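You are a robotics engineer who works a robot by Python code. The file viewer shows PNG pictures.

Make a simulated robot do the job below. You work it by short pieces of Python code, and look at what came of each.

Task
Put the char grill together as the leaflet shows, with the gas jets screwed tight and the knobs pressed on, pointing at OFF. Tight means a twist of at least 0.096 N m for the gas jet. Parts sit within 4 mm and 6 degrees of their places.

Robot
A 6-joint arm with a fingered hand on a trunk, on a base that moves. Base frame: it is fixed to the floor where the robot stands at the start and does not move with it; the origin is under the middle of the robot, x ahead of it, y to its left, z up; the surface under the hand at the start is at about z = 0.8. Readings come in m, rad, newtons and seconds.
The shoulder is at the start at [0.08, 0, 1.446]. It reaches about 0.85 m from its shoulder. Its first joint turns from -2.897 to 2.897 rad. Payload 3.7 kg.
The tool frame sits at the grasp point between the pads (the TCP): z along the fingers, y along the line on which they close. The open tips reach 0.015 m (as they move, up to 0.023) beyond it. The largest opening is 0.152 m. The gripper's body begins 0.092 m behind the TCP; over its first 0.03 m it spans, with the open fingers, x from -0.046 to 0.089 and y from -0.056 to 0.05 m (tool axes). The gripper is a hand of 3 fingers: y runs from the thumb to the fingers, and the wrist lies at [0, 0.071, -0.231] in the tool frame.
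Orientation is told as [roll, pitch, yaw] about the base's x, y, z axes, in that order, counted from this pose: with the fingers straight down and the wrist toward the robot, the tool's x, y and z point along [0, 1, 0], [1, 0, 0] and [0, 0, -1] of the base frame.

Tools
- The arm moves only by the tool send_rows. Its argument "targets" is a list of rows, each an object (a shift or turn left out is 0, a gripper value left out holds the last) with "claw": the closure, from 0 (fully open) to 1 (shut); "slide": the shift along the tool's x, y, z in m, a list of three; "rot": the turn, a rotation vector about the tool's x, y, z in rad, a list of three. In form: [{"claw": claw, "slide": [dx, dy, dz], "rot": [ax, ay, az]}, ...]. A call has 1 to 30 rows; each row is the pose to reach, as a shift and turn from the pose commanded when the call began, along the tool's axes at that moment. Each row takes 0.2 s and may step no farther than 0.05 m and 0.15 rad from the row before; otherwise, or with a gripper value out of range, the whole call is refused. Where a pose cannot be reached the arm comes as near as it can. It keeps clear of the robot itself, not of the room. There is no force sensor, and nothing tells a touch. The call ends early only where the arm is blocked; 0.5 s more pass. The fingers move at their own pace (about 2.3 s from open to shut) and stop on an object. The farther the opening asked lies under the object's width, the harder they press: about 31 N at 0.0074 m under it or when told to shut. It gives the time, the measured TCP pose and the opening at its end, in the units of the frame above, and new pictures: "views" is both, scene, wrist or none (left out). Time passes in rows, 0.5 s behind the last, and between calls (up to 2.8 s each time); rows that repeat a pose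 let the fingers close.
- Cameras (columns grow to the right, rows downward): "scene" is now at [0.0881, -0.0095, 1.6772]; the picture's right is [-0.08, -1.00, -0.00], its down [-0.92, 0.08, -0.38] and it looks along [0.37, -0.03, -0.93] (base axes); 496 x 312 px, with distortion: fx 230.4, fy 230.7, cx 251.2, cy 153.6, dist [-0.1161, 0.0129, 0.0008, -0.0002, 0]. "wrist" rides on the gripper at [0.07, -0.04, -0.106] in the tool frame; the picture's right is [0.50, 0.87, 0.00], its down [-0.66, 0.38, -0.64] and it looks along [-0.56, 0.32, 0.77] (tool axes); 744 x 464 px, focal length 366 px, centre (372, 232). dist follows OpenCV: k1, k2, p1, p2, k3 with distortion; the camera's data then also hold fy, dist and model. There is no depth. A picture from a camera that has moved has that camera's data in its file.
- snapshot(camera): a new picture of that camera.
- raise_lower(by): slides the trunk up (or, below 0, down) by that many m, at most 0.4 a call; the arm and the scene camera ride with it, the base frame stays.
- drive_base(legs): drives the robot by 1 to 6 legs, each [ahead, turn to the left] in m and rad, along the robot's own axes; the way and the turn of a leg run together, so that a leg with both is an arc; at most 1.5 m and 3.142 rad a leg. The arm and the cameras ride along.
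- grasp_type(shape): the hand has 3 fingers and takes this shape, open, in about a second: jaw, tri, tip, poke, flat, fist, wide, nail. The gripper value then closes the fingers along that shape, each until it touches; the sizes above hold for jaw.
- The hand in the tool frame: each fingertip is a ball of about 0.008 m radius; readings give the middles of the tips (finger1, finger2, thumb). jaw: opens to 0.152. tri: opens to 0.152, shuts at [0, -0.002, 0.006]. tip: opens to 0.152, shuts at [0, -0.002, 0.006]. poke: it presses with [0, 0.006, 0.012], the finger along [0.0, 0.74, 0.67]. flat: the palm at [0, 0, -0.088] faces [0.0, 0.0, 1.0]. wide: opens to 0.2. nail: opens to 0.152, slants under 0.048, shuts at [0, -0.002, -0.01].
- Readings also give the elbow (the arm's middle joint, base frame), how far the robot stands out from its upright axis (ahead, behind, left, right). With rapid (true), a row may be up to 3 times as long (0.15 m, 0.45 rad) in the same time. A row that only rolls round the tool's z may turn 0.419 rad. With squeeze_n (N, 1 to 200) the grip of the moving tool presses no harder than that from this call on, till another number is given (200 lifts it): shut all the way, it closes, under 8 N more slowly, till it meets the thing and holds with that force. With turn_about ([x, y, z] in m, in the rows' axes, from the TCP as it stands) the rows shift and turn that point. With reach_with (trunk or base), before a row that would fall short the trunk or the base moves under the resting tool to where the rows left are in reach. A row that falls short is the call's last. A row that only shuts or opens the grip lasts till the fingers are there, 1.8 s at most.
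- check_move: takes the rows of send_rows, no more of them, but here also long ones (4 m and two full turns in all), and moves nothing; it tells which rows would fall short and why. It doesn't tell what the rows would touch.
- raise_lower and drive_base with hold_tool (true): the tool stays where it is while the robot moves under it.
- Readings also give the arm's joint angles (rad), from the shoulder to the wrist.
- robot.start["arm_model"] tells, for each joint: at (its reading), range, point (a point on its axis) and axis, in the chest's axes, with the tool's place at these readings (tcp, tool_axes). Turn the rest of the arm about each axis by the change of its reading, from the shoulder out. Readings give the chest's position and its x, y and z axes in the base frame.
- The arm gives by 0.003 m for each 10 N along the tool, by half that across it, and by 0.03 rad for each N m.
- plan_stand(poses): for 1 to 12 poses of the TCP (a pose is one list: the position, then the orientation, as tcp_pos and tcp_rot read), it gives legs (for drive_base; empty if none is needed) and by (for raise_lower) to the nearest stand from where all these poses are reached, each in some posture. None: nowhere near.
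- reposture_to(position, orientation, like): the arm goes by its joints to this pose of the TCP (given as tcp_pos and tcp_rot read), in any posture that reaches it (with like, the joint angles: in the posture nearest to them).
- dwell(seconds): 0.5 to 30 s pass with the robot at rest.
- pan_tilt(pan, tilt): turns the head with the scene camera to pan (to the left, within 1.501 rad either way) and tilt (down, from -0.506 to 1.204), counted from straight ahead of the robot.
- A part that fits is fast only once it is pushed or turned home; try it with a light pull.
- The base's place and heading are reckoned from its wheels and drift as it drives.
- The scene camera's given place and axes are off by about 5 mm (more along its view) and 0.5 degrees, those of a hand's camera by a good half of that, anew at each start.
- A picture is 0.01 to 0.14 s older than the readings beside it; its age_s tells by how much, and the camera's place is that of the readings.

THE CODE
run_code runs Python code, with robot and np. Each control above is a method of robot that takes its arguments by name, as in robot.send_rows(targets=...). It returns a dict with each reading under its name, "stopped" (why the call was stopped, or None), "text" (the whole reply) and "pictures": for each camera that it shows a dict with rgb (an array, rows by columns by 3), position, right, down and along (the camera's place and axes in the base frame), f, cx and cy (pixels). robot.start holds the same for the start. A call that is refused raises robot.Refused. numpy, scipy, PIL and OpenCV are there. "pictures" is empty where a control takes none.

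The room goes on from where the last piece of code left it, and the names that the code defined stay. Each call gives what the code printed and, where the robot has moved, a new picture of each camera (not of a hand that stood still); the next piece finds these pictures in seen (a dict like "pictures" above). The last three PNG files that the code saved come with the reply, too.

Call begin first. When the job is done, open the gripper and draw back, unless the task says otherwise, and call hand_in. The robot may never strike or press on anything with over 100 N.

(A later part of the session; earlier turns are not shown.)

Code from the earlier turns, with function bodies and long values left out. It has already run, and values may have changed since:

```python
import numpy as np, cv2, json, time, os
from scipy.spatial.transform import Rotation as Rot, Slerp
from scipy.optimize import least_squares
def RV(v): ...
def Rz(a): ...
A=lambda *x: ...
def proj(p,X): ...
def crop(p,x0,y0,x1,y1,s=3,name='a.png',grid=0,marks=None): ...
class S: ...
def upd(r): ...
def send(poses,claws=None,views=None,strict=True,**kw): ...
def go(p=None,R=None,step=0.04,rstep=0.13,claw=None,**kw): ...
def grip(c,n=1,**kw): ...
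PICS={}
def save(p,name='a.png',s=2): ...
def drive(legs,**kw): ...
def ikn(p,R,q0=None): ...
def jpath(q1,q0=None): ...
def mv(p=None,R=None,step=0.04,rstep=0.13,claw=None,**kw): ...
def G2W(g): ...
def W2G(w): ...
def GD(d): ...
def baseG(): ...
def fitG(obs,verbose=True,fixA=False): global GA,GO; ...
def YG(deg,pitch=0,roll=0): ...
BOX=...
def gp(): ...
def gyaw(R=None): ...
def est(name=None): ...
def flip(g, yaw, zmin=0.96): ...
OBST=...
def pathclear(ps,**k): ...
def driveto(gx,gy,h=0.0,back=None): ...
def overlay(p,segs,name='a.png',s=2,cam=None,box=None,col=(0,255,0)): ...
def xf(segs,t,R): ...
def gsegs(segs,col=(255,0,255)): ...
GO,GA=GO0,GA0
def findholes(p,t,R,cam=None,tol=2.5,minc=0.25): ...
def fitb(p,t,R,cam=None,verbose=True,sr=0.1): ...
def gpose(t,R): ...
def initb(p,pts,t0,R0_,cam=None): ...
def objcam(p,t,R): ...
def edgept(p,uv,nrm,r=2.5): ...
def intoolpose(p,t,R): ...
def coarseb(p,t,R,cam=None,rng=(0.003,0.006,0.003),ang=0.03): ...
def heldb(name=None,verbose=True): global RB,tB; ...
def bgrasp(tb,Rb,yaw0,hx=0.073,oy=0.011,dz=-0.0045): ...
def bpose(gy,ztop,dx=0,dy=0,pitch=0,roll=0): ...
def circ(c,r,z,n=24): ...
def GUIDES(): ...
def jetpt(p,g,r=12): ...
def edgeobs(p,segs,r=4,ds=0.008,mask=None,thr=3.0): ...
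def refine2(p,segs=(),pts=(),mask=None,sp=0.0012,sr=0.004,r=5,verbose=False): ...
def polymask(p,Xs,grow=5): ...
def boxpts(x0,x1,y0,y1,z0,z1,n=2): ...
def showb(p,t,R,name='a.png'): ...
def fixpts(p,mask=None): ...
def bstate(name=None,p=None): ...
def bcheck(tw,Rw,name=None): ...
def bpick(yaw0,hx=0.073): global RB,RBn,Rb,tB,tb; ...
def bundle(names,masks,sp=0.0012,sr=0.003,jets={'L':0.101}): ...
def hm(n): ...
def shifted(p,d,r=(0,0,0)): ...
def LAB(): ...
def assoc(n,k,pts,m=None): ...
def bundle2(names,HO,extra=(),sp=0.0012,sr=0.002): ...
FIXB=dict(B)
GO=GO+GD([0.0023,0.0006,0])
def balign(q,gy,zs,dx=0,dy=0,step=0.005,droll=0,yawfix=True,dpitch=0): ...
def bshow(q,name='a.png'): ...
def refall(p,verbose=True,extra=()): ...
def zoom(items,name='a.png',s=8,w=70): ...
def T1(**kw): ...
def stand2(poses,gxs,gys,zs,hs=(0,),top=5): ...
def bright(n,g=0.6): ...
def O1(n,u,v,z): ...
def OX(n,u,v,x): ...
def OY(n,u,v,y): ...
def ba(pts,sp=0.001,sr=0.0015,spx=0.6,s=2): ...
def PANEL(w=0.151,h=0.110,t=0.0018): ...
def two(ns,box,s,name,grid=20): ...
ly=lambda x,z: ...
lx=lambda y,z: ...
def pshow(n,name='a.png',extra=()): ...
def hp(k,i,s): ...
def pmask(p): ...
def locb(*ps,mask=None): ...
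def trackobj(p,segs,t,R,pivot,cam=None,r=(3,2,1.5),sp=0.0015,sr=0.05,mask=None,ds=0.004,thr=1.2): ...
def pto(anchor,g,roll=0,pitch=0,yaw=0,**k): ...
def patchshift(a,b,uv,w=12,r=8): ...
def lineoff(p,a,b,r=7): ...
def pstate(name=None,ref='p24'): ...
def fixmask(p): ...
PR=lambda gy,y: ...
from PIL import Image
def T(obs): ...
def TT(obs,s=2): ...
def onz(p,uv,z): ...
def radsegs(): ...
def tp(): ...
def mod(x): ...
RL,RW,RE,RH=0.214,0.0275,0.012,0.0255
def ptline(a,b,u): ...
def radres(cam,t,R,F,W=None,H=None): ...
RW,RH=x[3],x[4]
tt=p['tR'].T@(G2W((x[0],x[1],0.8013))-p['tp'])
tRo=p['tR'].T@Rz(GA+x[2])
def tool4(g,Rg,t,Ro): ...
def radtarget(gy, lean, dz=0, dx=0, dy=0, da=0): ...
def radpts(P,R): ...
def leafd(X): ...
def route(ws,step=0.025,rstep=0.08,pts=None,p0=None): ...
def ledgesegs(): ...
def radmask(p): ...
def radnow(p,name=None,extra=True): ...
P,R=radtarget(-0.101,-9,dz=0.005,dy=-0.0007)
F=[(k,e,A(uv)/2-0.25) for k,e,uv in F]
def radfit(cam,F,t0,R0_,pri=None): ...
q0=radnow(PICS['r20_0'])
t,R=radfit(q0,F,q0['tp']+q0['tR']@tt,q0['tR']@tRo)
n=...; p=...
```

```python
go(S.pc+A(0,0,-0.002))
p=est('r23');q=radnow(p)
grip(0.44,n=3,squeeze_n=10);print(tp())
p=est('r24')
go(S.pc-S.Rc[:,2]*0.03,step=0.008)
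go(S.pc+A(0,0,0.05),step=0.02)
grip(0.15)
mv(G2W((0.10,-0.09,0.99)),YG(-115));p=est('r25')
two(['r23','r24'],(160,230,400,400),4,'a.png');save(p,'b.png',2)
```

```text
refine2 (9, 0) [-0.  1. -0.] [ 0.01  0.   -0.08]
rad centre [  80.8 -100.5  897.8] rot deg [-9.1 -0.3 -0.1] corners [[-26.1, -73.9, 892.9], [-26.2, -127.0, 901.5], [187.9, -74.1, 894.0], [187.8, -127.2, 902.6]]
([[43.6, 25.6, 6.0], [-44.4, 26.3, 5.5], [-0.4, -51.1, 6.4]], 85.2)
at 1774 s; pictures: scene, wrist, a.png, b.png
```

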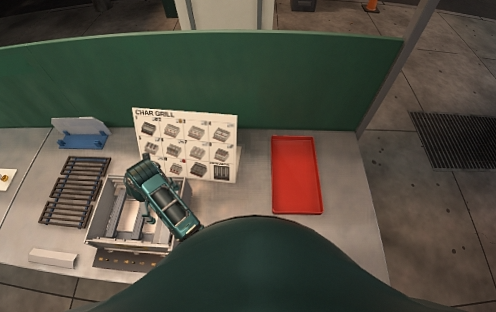

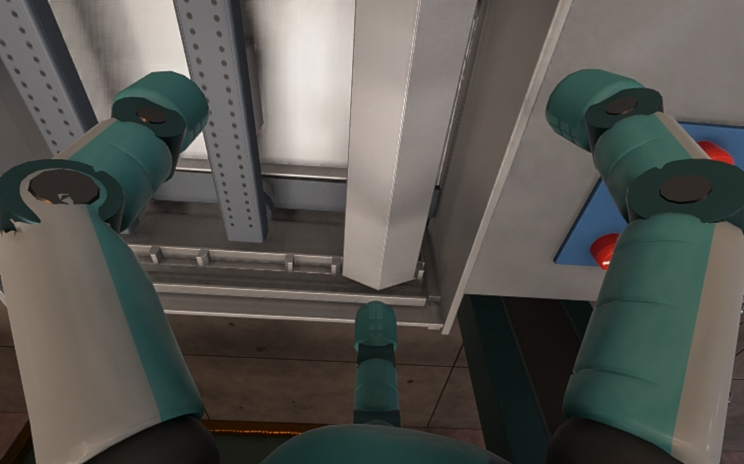

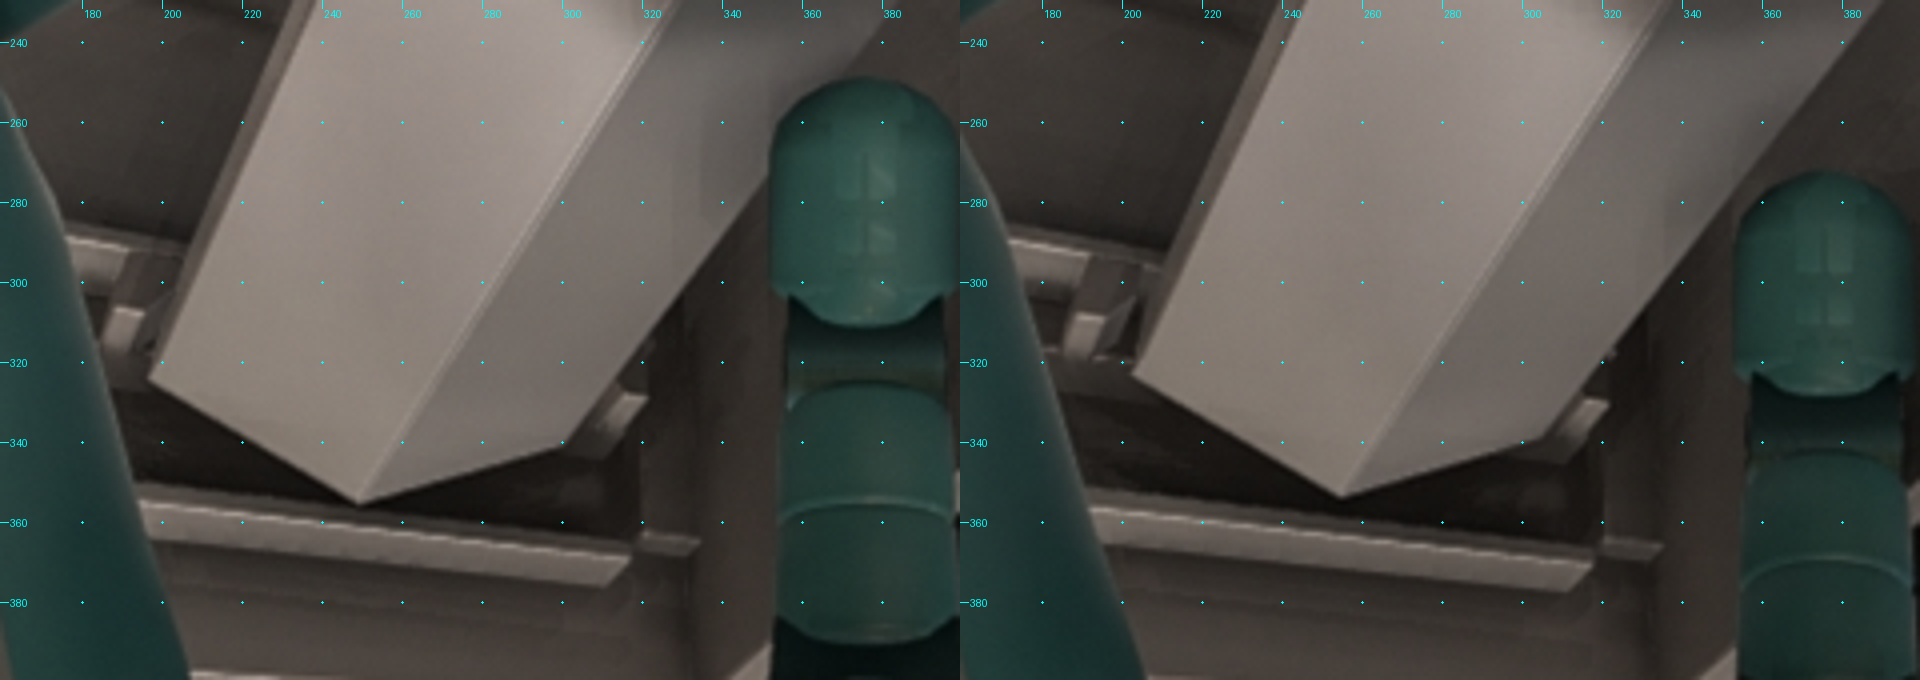

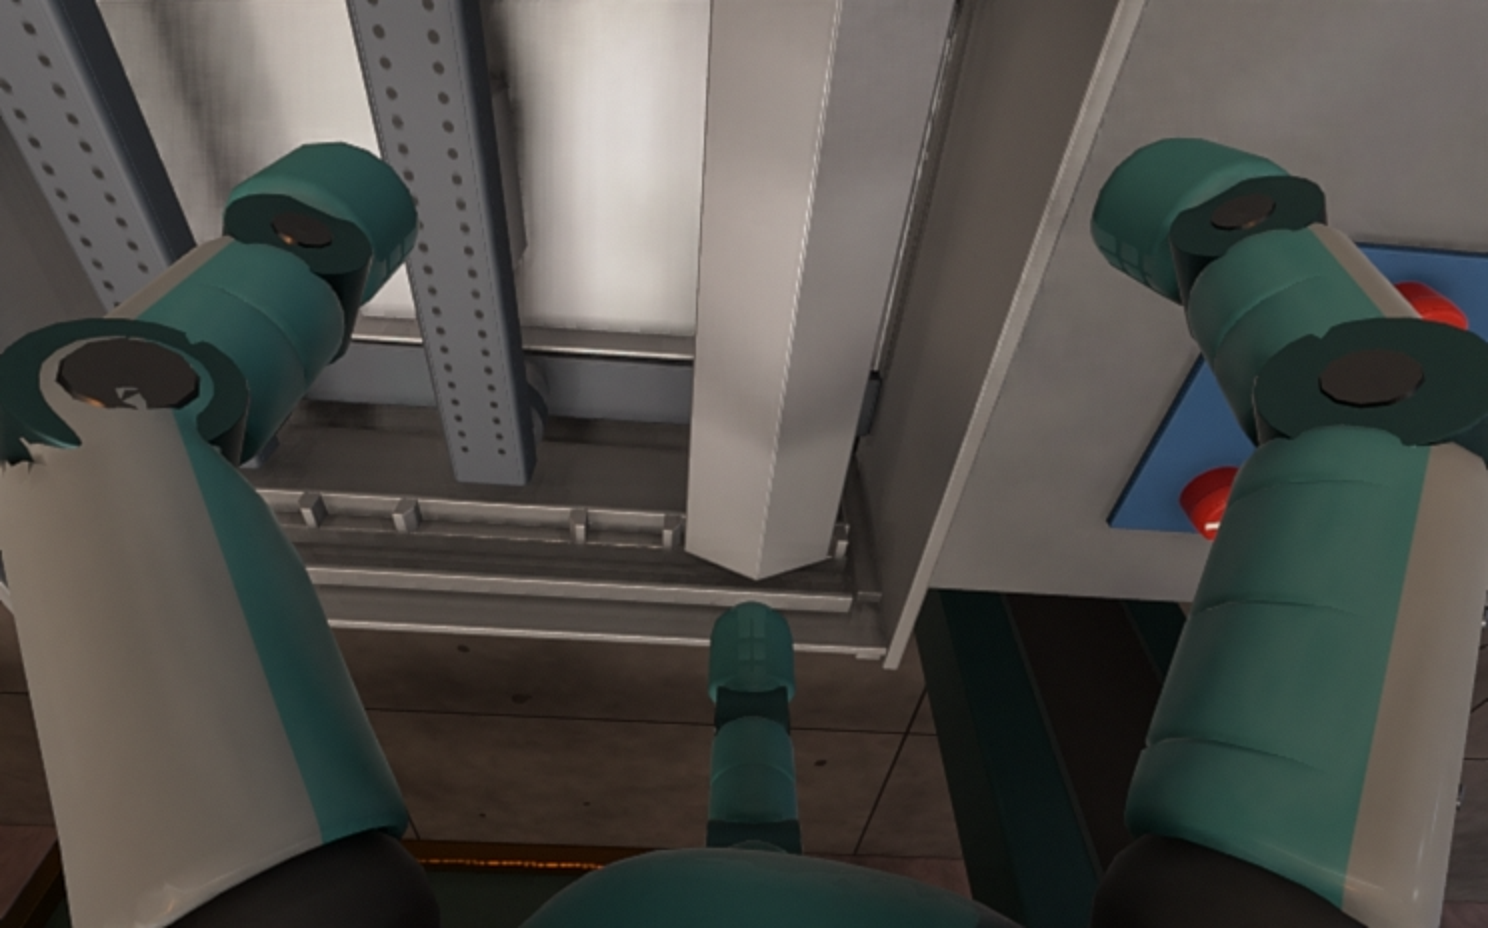

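```python
ps=route([(G2W((0.16,-0.09,1.0)),YG(-100))]);send(ps);p=est('r26');save(p,'a.png',2)
ps=route([(G2W((0.13,-0.04,1.0)),YG(-60))]);send(ps);p=est('r27');save(p,'b.png',2)
```

```text
ok True n 4 marg 0.27 env (0.041, 'grill') leaf None
ok True n 9 marg 0.37 env (0.049, 'grill') leaf None
at 1778 s; pictures: scene, wrist, a.png, b.png
```

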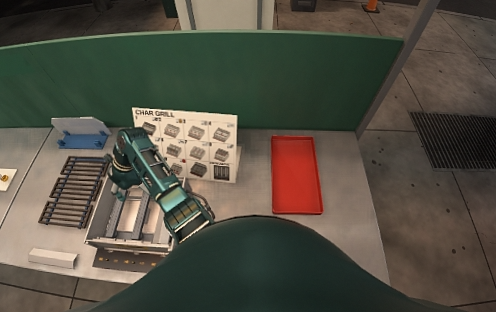

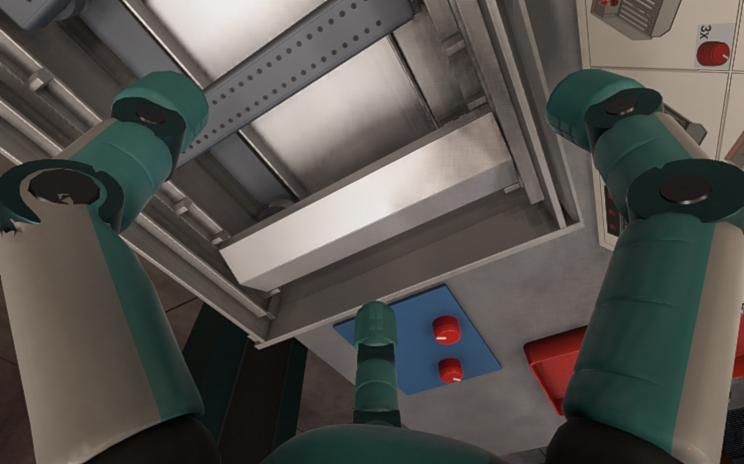

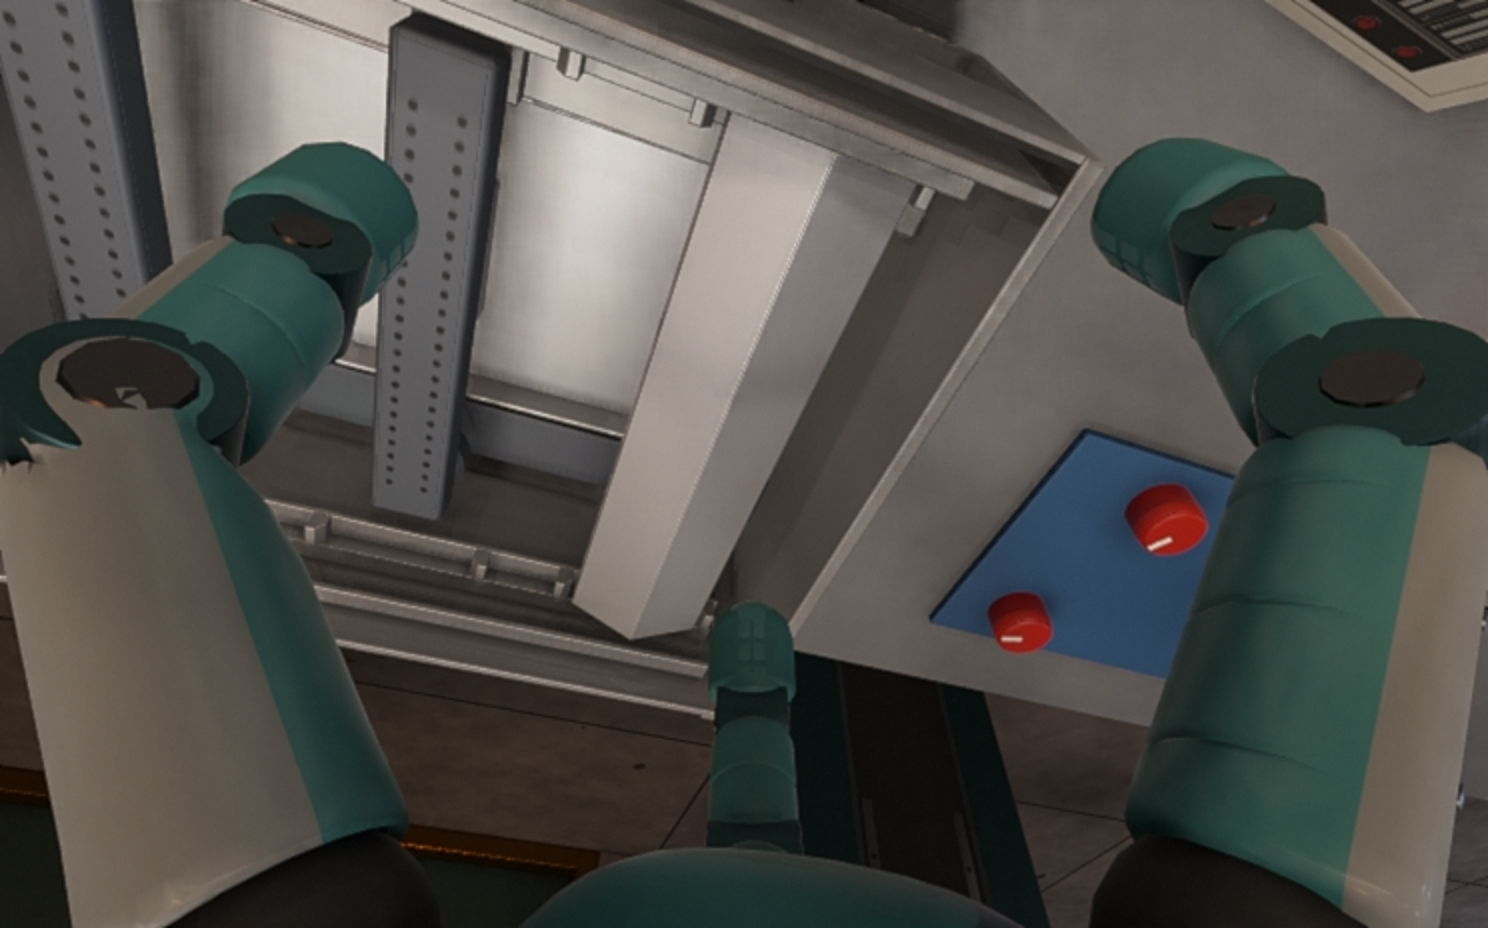

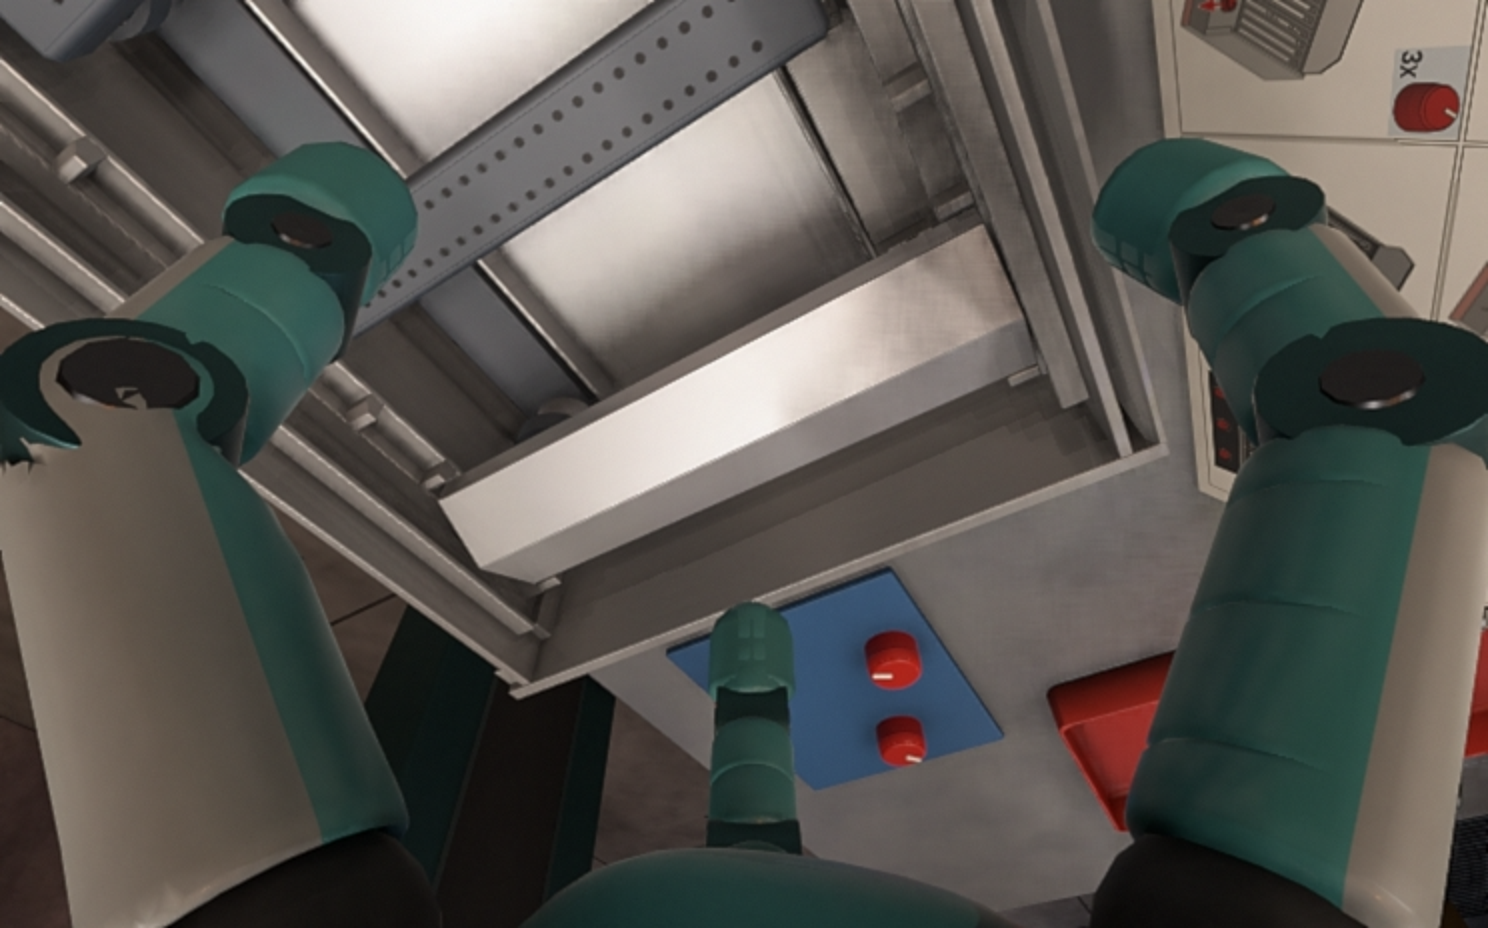

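```python
Q={n:refine2(PICS[n],pts=fixpts(PICS[n]),verbose=True) for n in('r25','r26','r27')}
FF={'r25':[('r',-1,(757,579)),('l',-1,(686,549)),('m',-1,(829,559)),('r',0,(840,0)),('l',0,(712,0)),('m',0,(950,0))],
'r26':[('r',-1,(633,639)),('l',-1,(573,602)),('m',-1,(697,628)),('r',0,(835,153)),('l',0,(730,113)),('m',0,(912,183))],
'r27':[('r',-1,(481,567)),('l',-1,(439,501)),('m',-1,(532,583)),('r',1,(1023,315)),('l',1,(984,224)),('m',1,(1035,361))]}
def multifit(Q,FF,g0,free=True):
    global RL
    L0=RL
    def f(x):
        global RL
        if free: RL=x[6]
        t=G2W(x[:3]);R=Rz(GA)@RV(x[3:6])
        r=np.concatenate([radres(Q[n],t,R,[(k,e,A(uv)/2-0.25) for k,e,uv in FF[n]],x[7] if free else None,x[8] if free else None) for n in FF])
        return np.r_[r,(x[6:]-A(L0,RW,RH))/0.01]
    s=least_squares(f,np.r_[g0,0,0,0,RL,RW,RH],x_scale=0.001);RL=L0;x=s.x
    print('centre',(x[:3]*1000).round(1),'rot',np.degrees(x[3:6]).round(2),'L W H',(x[6:]*1000).round(1),'rms',np.sqrt(np.mean(s.fun**2)).round(2));return x
x=multifit(Q,FF,(0.078,-0.101,0.889))
```

```text
refine2 (13, 0) [-0.6  0.6 -0.8] [ 0.03  0.01 -0.11]
refine2 (11, 0) [-2.1  0.6 -0.6] [ 0.    0.06 -0.04]
refine2 (5, 0) [-0.3 -0.  -0.4] [-0.03 -0.04 -0.01]
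centre [  79.1 -102.7  890.1] rot [ 0.23 -0.06  0.29] L W H [216.   27.2  24.5] rms 0.69
at 1778 s; pictures: none, as the robot has not moved
```

```python
RL,RW,RH=0.216,0.0272,0.0246
BOX['radR']=([-0.03,-0.130,0.889],[0.187,-0.075,0.905])
OBST.pop('r3',None);OBST.pop('b1',None);OBST.pop('b3',None)
P=[((-0.118,0.369,0.8155),180,0),((-0.10,0.36,0.97),180,0),((0.098,0.227,0.8155),90,0),((0.098,0.227,0.98),90,0),((0.078,0.014,0.98),90,0),((0.078,0.014,0.903),90,0),((0.078,0.113,0.903),90,0)]
print(stand2(P,(-0.55,-0.5,-0.45,-0.4,-0.35,-0.3,-0.26),np.arange(0.1,0.56,0.05),(1.47,1.40,1.33),hs=(0,-0.4),top=10))
print(stand2(P[:2]+P[4:6],(-0.55,-0.5,-0.45,-0.4,-0.35,-0.3,-0.26),np.arange(0.1,0.56,0.05),(1.47,1.40,1.33),hs=(0,-0.4),top=6))
print(stand2(P[2:],(-0.55,-0.5,-0.45,-0.4,-0.35,-0.3,-0.26),np.arange(0.1,0.56,0.05),(1.47,1.40,1.33),hs=(0,-0.4),top=6))
r=robot.pan_tilt(pan=1.3,tilt=0.9);Image.fromarray(r['pictures']['scene']['rgb']).resize((992,624),Image.LANCZOS).save('a.png')
r=robot.pan_tilt(pan=0,tilt=1.19);upd(r)
```

```text
[(0.21, -0.26, 0.5, 1.47, 0), (0.21, -0.4, 0.3, 1.47, 0), (0.18, -0.3, 0.5, 1.47, -0.4), (0.17, -0.35, 0.45, 1.47, -0.4), (0.17, -0.4, 0.3, 1.47, -0.4), (0.16, -0.26, 0.5, 1.47, -0.4), (0.16, -0.35, 0.35, 1.47, -0.4), (0.16, -0.35, 0.3, 1.47, 0), (0.15, -0.3, 0.45, 1.47, 0), (0.15, -0.35, 0.4, 1.47, 0)]
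[(0.44, -0.45, 0.2, 1.47, 0), (0.41, -0.45, 0.25, 1.47, -0.4), (0.39, -0.45, 0.2, 1.47, -0.4), (0.38, -0.5, 0.1, 1.47, 0), (0.37, -0.4, 0.2, 1.47, 0), (0.37, -0.5, 0.15, 1.47, 0)]
[(0.48, -0.26, 0.5, 1.47, 0), (0.43, -0.26, 0.5, 1.47, -0.4), (0.43, -0.3, 0.5, 1.47, -0.4), (0.4, -0.26, 0.45, 1.47, 0), (0.4, -0.3, 0.45, 1.47, 0), (0.37, -0.35, 0.45, 1.47, -0.4)]
at 1781 s; pictures: scene, wrist, a.png
```

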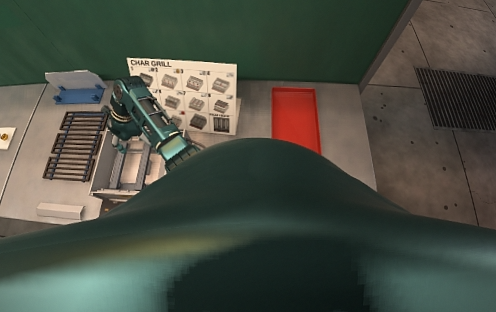

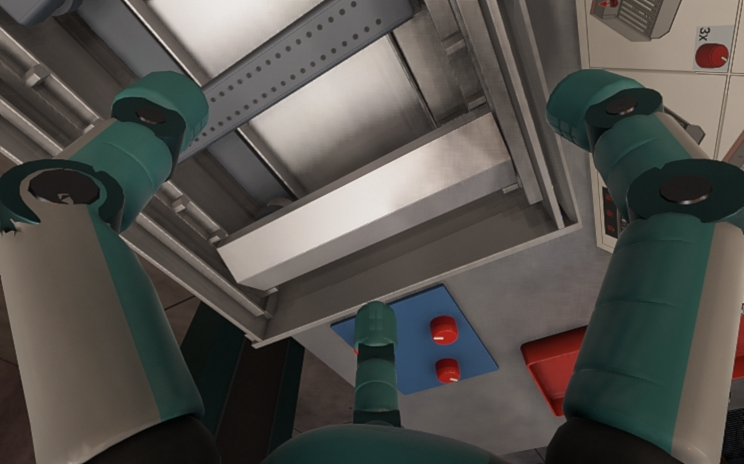

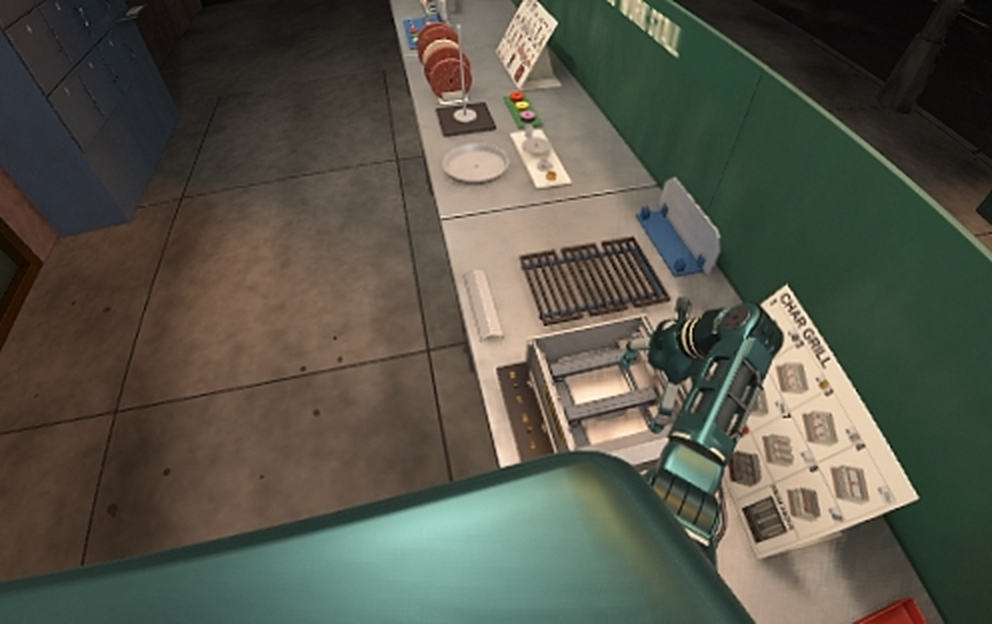

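```python
upd(robot.pan_tilt(pan=0,tilt=1.0))
ps=route([(G2W((0.11,-0.12,1.09)),YG(-95)),(G2W((0.15,-0.33,1.09)),YG(-120))],step=0.04,rstep=0.13);send(ps)
drive([[-0.2,0]]);print(baseG(),gp())
g=W2G(S.p);g=A(g[0]+0.02,-0.43,1.09)
q=ikn(G2W(g),YG(125));ps=jpath(q);print(q.round(2),pathclear(ps))
flip(g,125)
driveto(-0.47,0.30,0.0,back=False)
b=baseG();drive([[float(-0.40-b[0]),0]]);print(baseG(),gp(),gyaw(),S.cp)
```

```text
ok True n 11 marg 0.07 env (0.067, 'grill') leaf None
base [ 0.0269 -0.6503  0.27  ] None
[-0.4662 -0.4347  0.0336] [ -47.7 -338.6 1090.6]
[-0.13  0.28  0.    2.14 -0.68 -1.98 -2.44] (0.184, 'grill')
code41:5: RuntimeWarning: invalid value encountered in arccos
  z=min(handpts(a,b)[:,2].min() for a,b in ps);tilt=max(np.degrees(np.arccos(-b[2,2])) for a,b in ps);gx=max(W2G(a)[0] for a,b in ps)
flip: min z 1.073 max tilt 68 max gx 0.11 38
base [ 0.0253 -0.6488  1.88  ] None
base [-0.2069  0.0562  1.885 ] None
base [-0.2039  0.0545  0.208 ] None
baseG [-0.5255  0.3045 -0.0284]
base [-0.0745  0.0849  0.21  ] None
[-0.3926  0.3038 -0.0264] [  42.3  278.8 1091.9] 121.67395731684016 [-0.0806  0.0817  1.4629]
at 1810 s; pictures: scene, wrist
```

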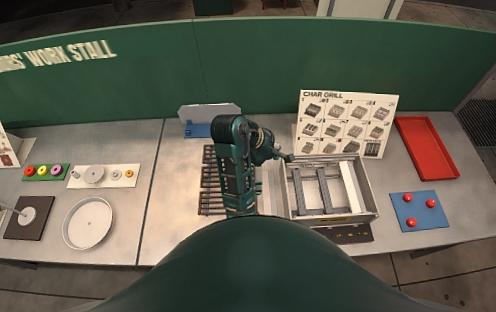

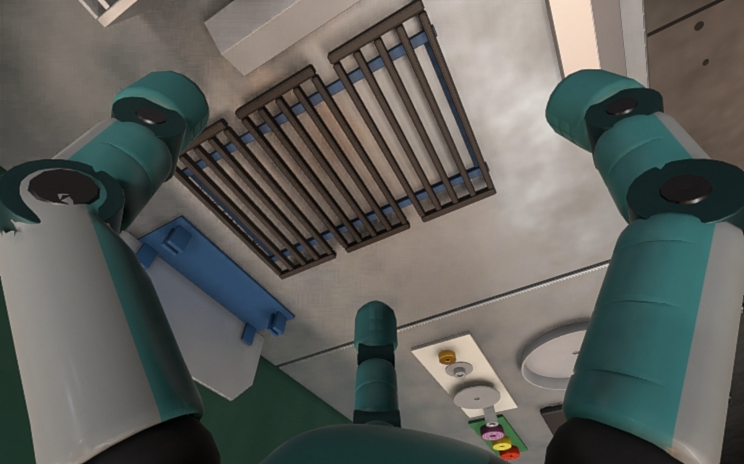

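```python
ps=route([(G2W((0.0,0.10,1.06)),YG(100)),(G2W((0.03,0.02,1.03)),YG(75))],step=0.04,rstep=0.13);send(ps)
p=est('s0')
X=np.array([G2W(hp(k,i,s)) for k in 'ML' for i in (0,19) for s in(1,-1)])
crop(p,0,0,744,464,s=2,name='a.png',marks=proj(p,X))
print((proj(p,X)*2).round())
```

```text
ok True n 9 marg 0.04 env (0.079, 'grill') leaf None
[[ 738.   59.]
 [ 695.   46.]
 [ 656.  408.]
 [ 624.  401.]
 [1032.  149.]
 [ 995.  138.]
 [ 879.  457.]
 [ 850.  450.]]
at 1812 s; pictures: scene, wrist, a.png
```

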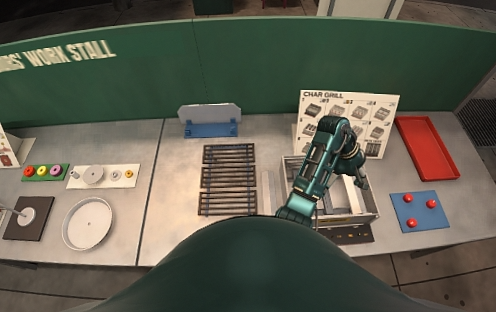

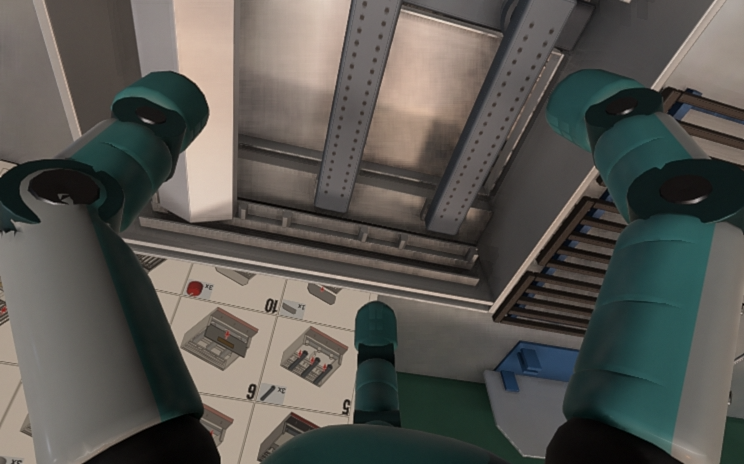

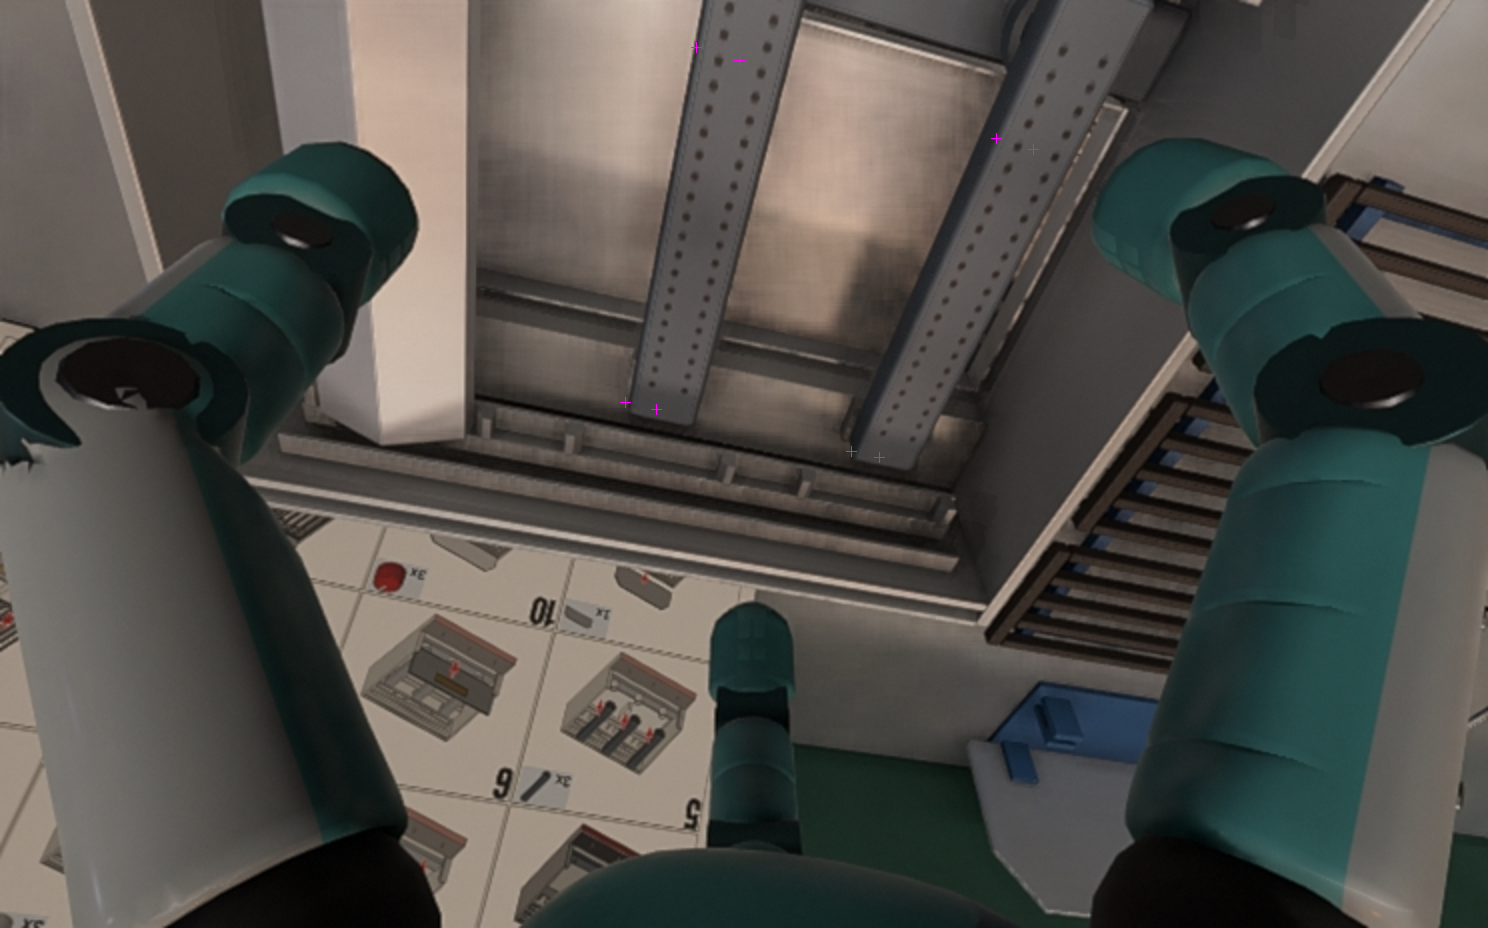

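```python
GO0,GA0=GO.copy(),GA
best=[]
for i in (19,20,21):
    GO,GA=GO0.copy(),GA0
    obs=[(p,hp('L',0,-1),A(1063,50)/2),(p,hp('L',0,1),A(1102,63)/2),(p,hp('L',i,-1),A(885,434)/2),(p,hp('L',i,1),A(914,441)/2),(p,hp('M',i,-1),A(652,384)/2),(p,hp('M',i,1),A(686,390)/2)]
    print(i);fitG(obs);best.append((np.abs(np.concatenate([proj(p,G2W(g))-uv for _,g,uv in obs])).mean(),i,GO.copy(),GA))
b=min(best,key=lambda t:t[0]);GO,GA=b[2],b[3];print(b)
FIXB_R=FIXB.pop('R')
locb(p);print(baseG(),gp())
overlay(p,gsegs(ledgesegs())+xf(radsegs(),G2W((0.0791,-0.1027,0.8901)),Rz(GA)),'a.png',2)
```

```text
19
G shift mm [-28.82   1.06] deg -0.36 n 6 rms px 8.91
20
G shift mm [-27.97   1.31] deg 0.3 n 6 rms px 4.56
21
G shift mm [-27.33   1.51] deg 0.99 n 6 rms px 0.74
(np.float64(0.5176635017353869), 21, array([ 0.351, -0.117,  0.   ]), np.float64(0.25368840849697916))
G shift mm [-0.13 -0.66] deg -0.16 n 12 rms px 0.36
[-0.3618  0.3019 -0.0409] [  59.7   11.3 1028.3]
at 1812 s; pictures: a.png
```

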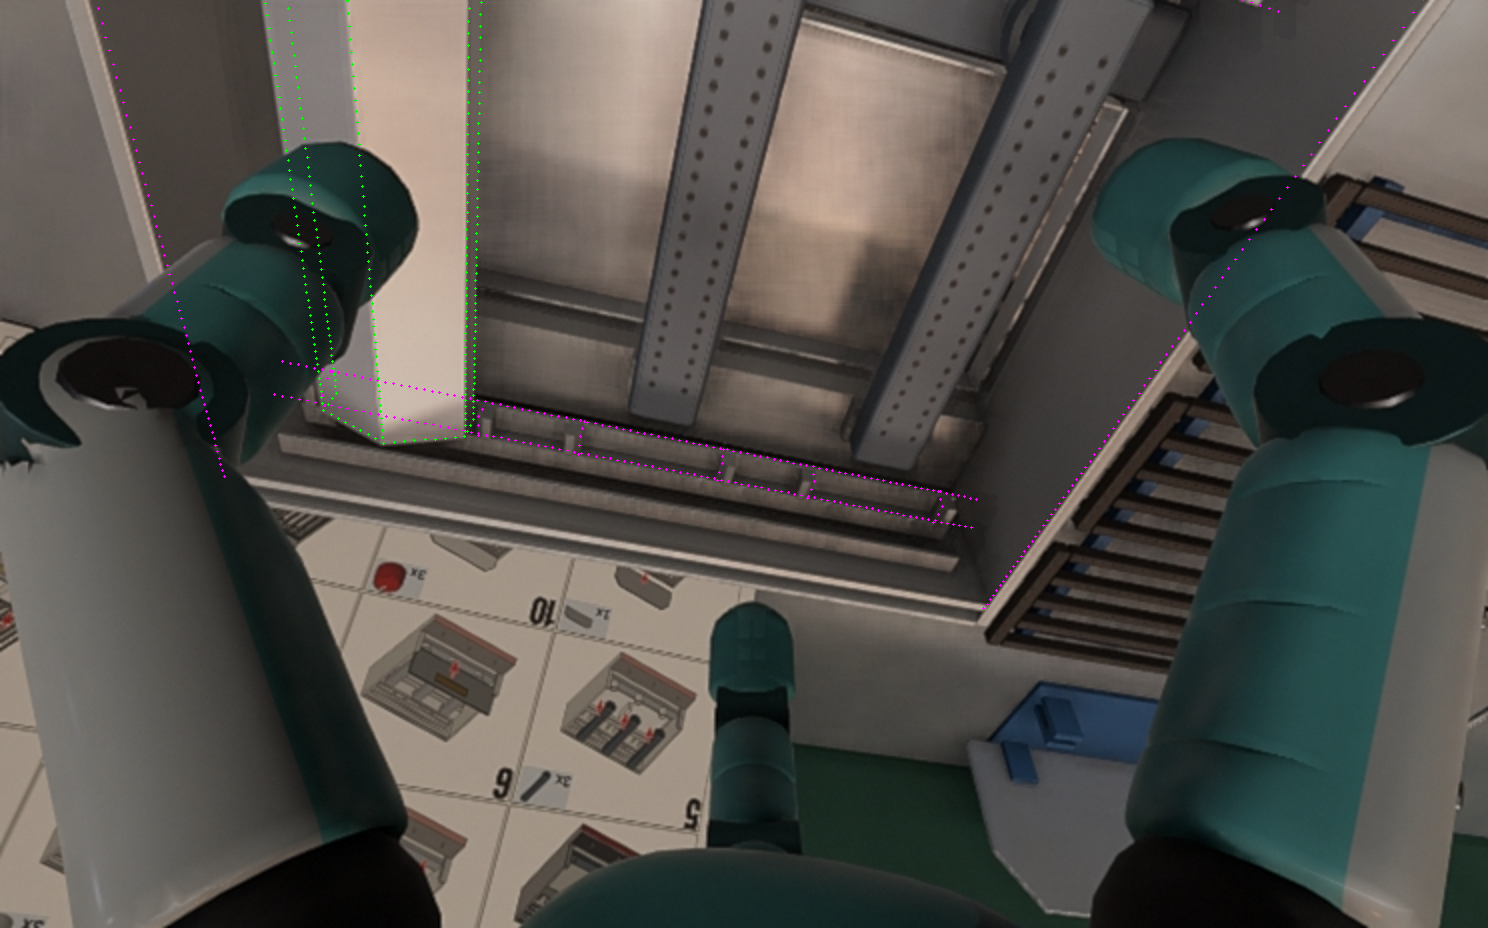

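```python
OBST['left']=([-0.14,0.18,0.8],[0.38,0.7,0.828])
def look(g,yaw,name,pitch=0,roll=0,f=None):
    ps=route([(G2W(g),YG(yaw,pitch,roll))],step=0.04,rstep=0.13)
    if ps is None: return None
    send(ps);p=est(name)
    if f: save(p,f,2)
    return p
look((0.04,0.2,1.02),95,'s1',f='a.png')
look((0.06,0.25,0.97),125,'s2',f='b.png')
look((-0.06,0.27,0.95),150,'s3',f='c.png')
```

```text
ok True n 5 marg 0.09 env (0.069, 'grill') leaf None
ok True n 5 marg 0.16 env (0.034, 'grill') leaf None
ok True n 4 marg 0.3 env (0.04, 'grill') leaf None
at 1816 s; pictures: scene, wrist, a.png, b.png, c.png
```

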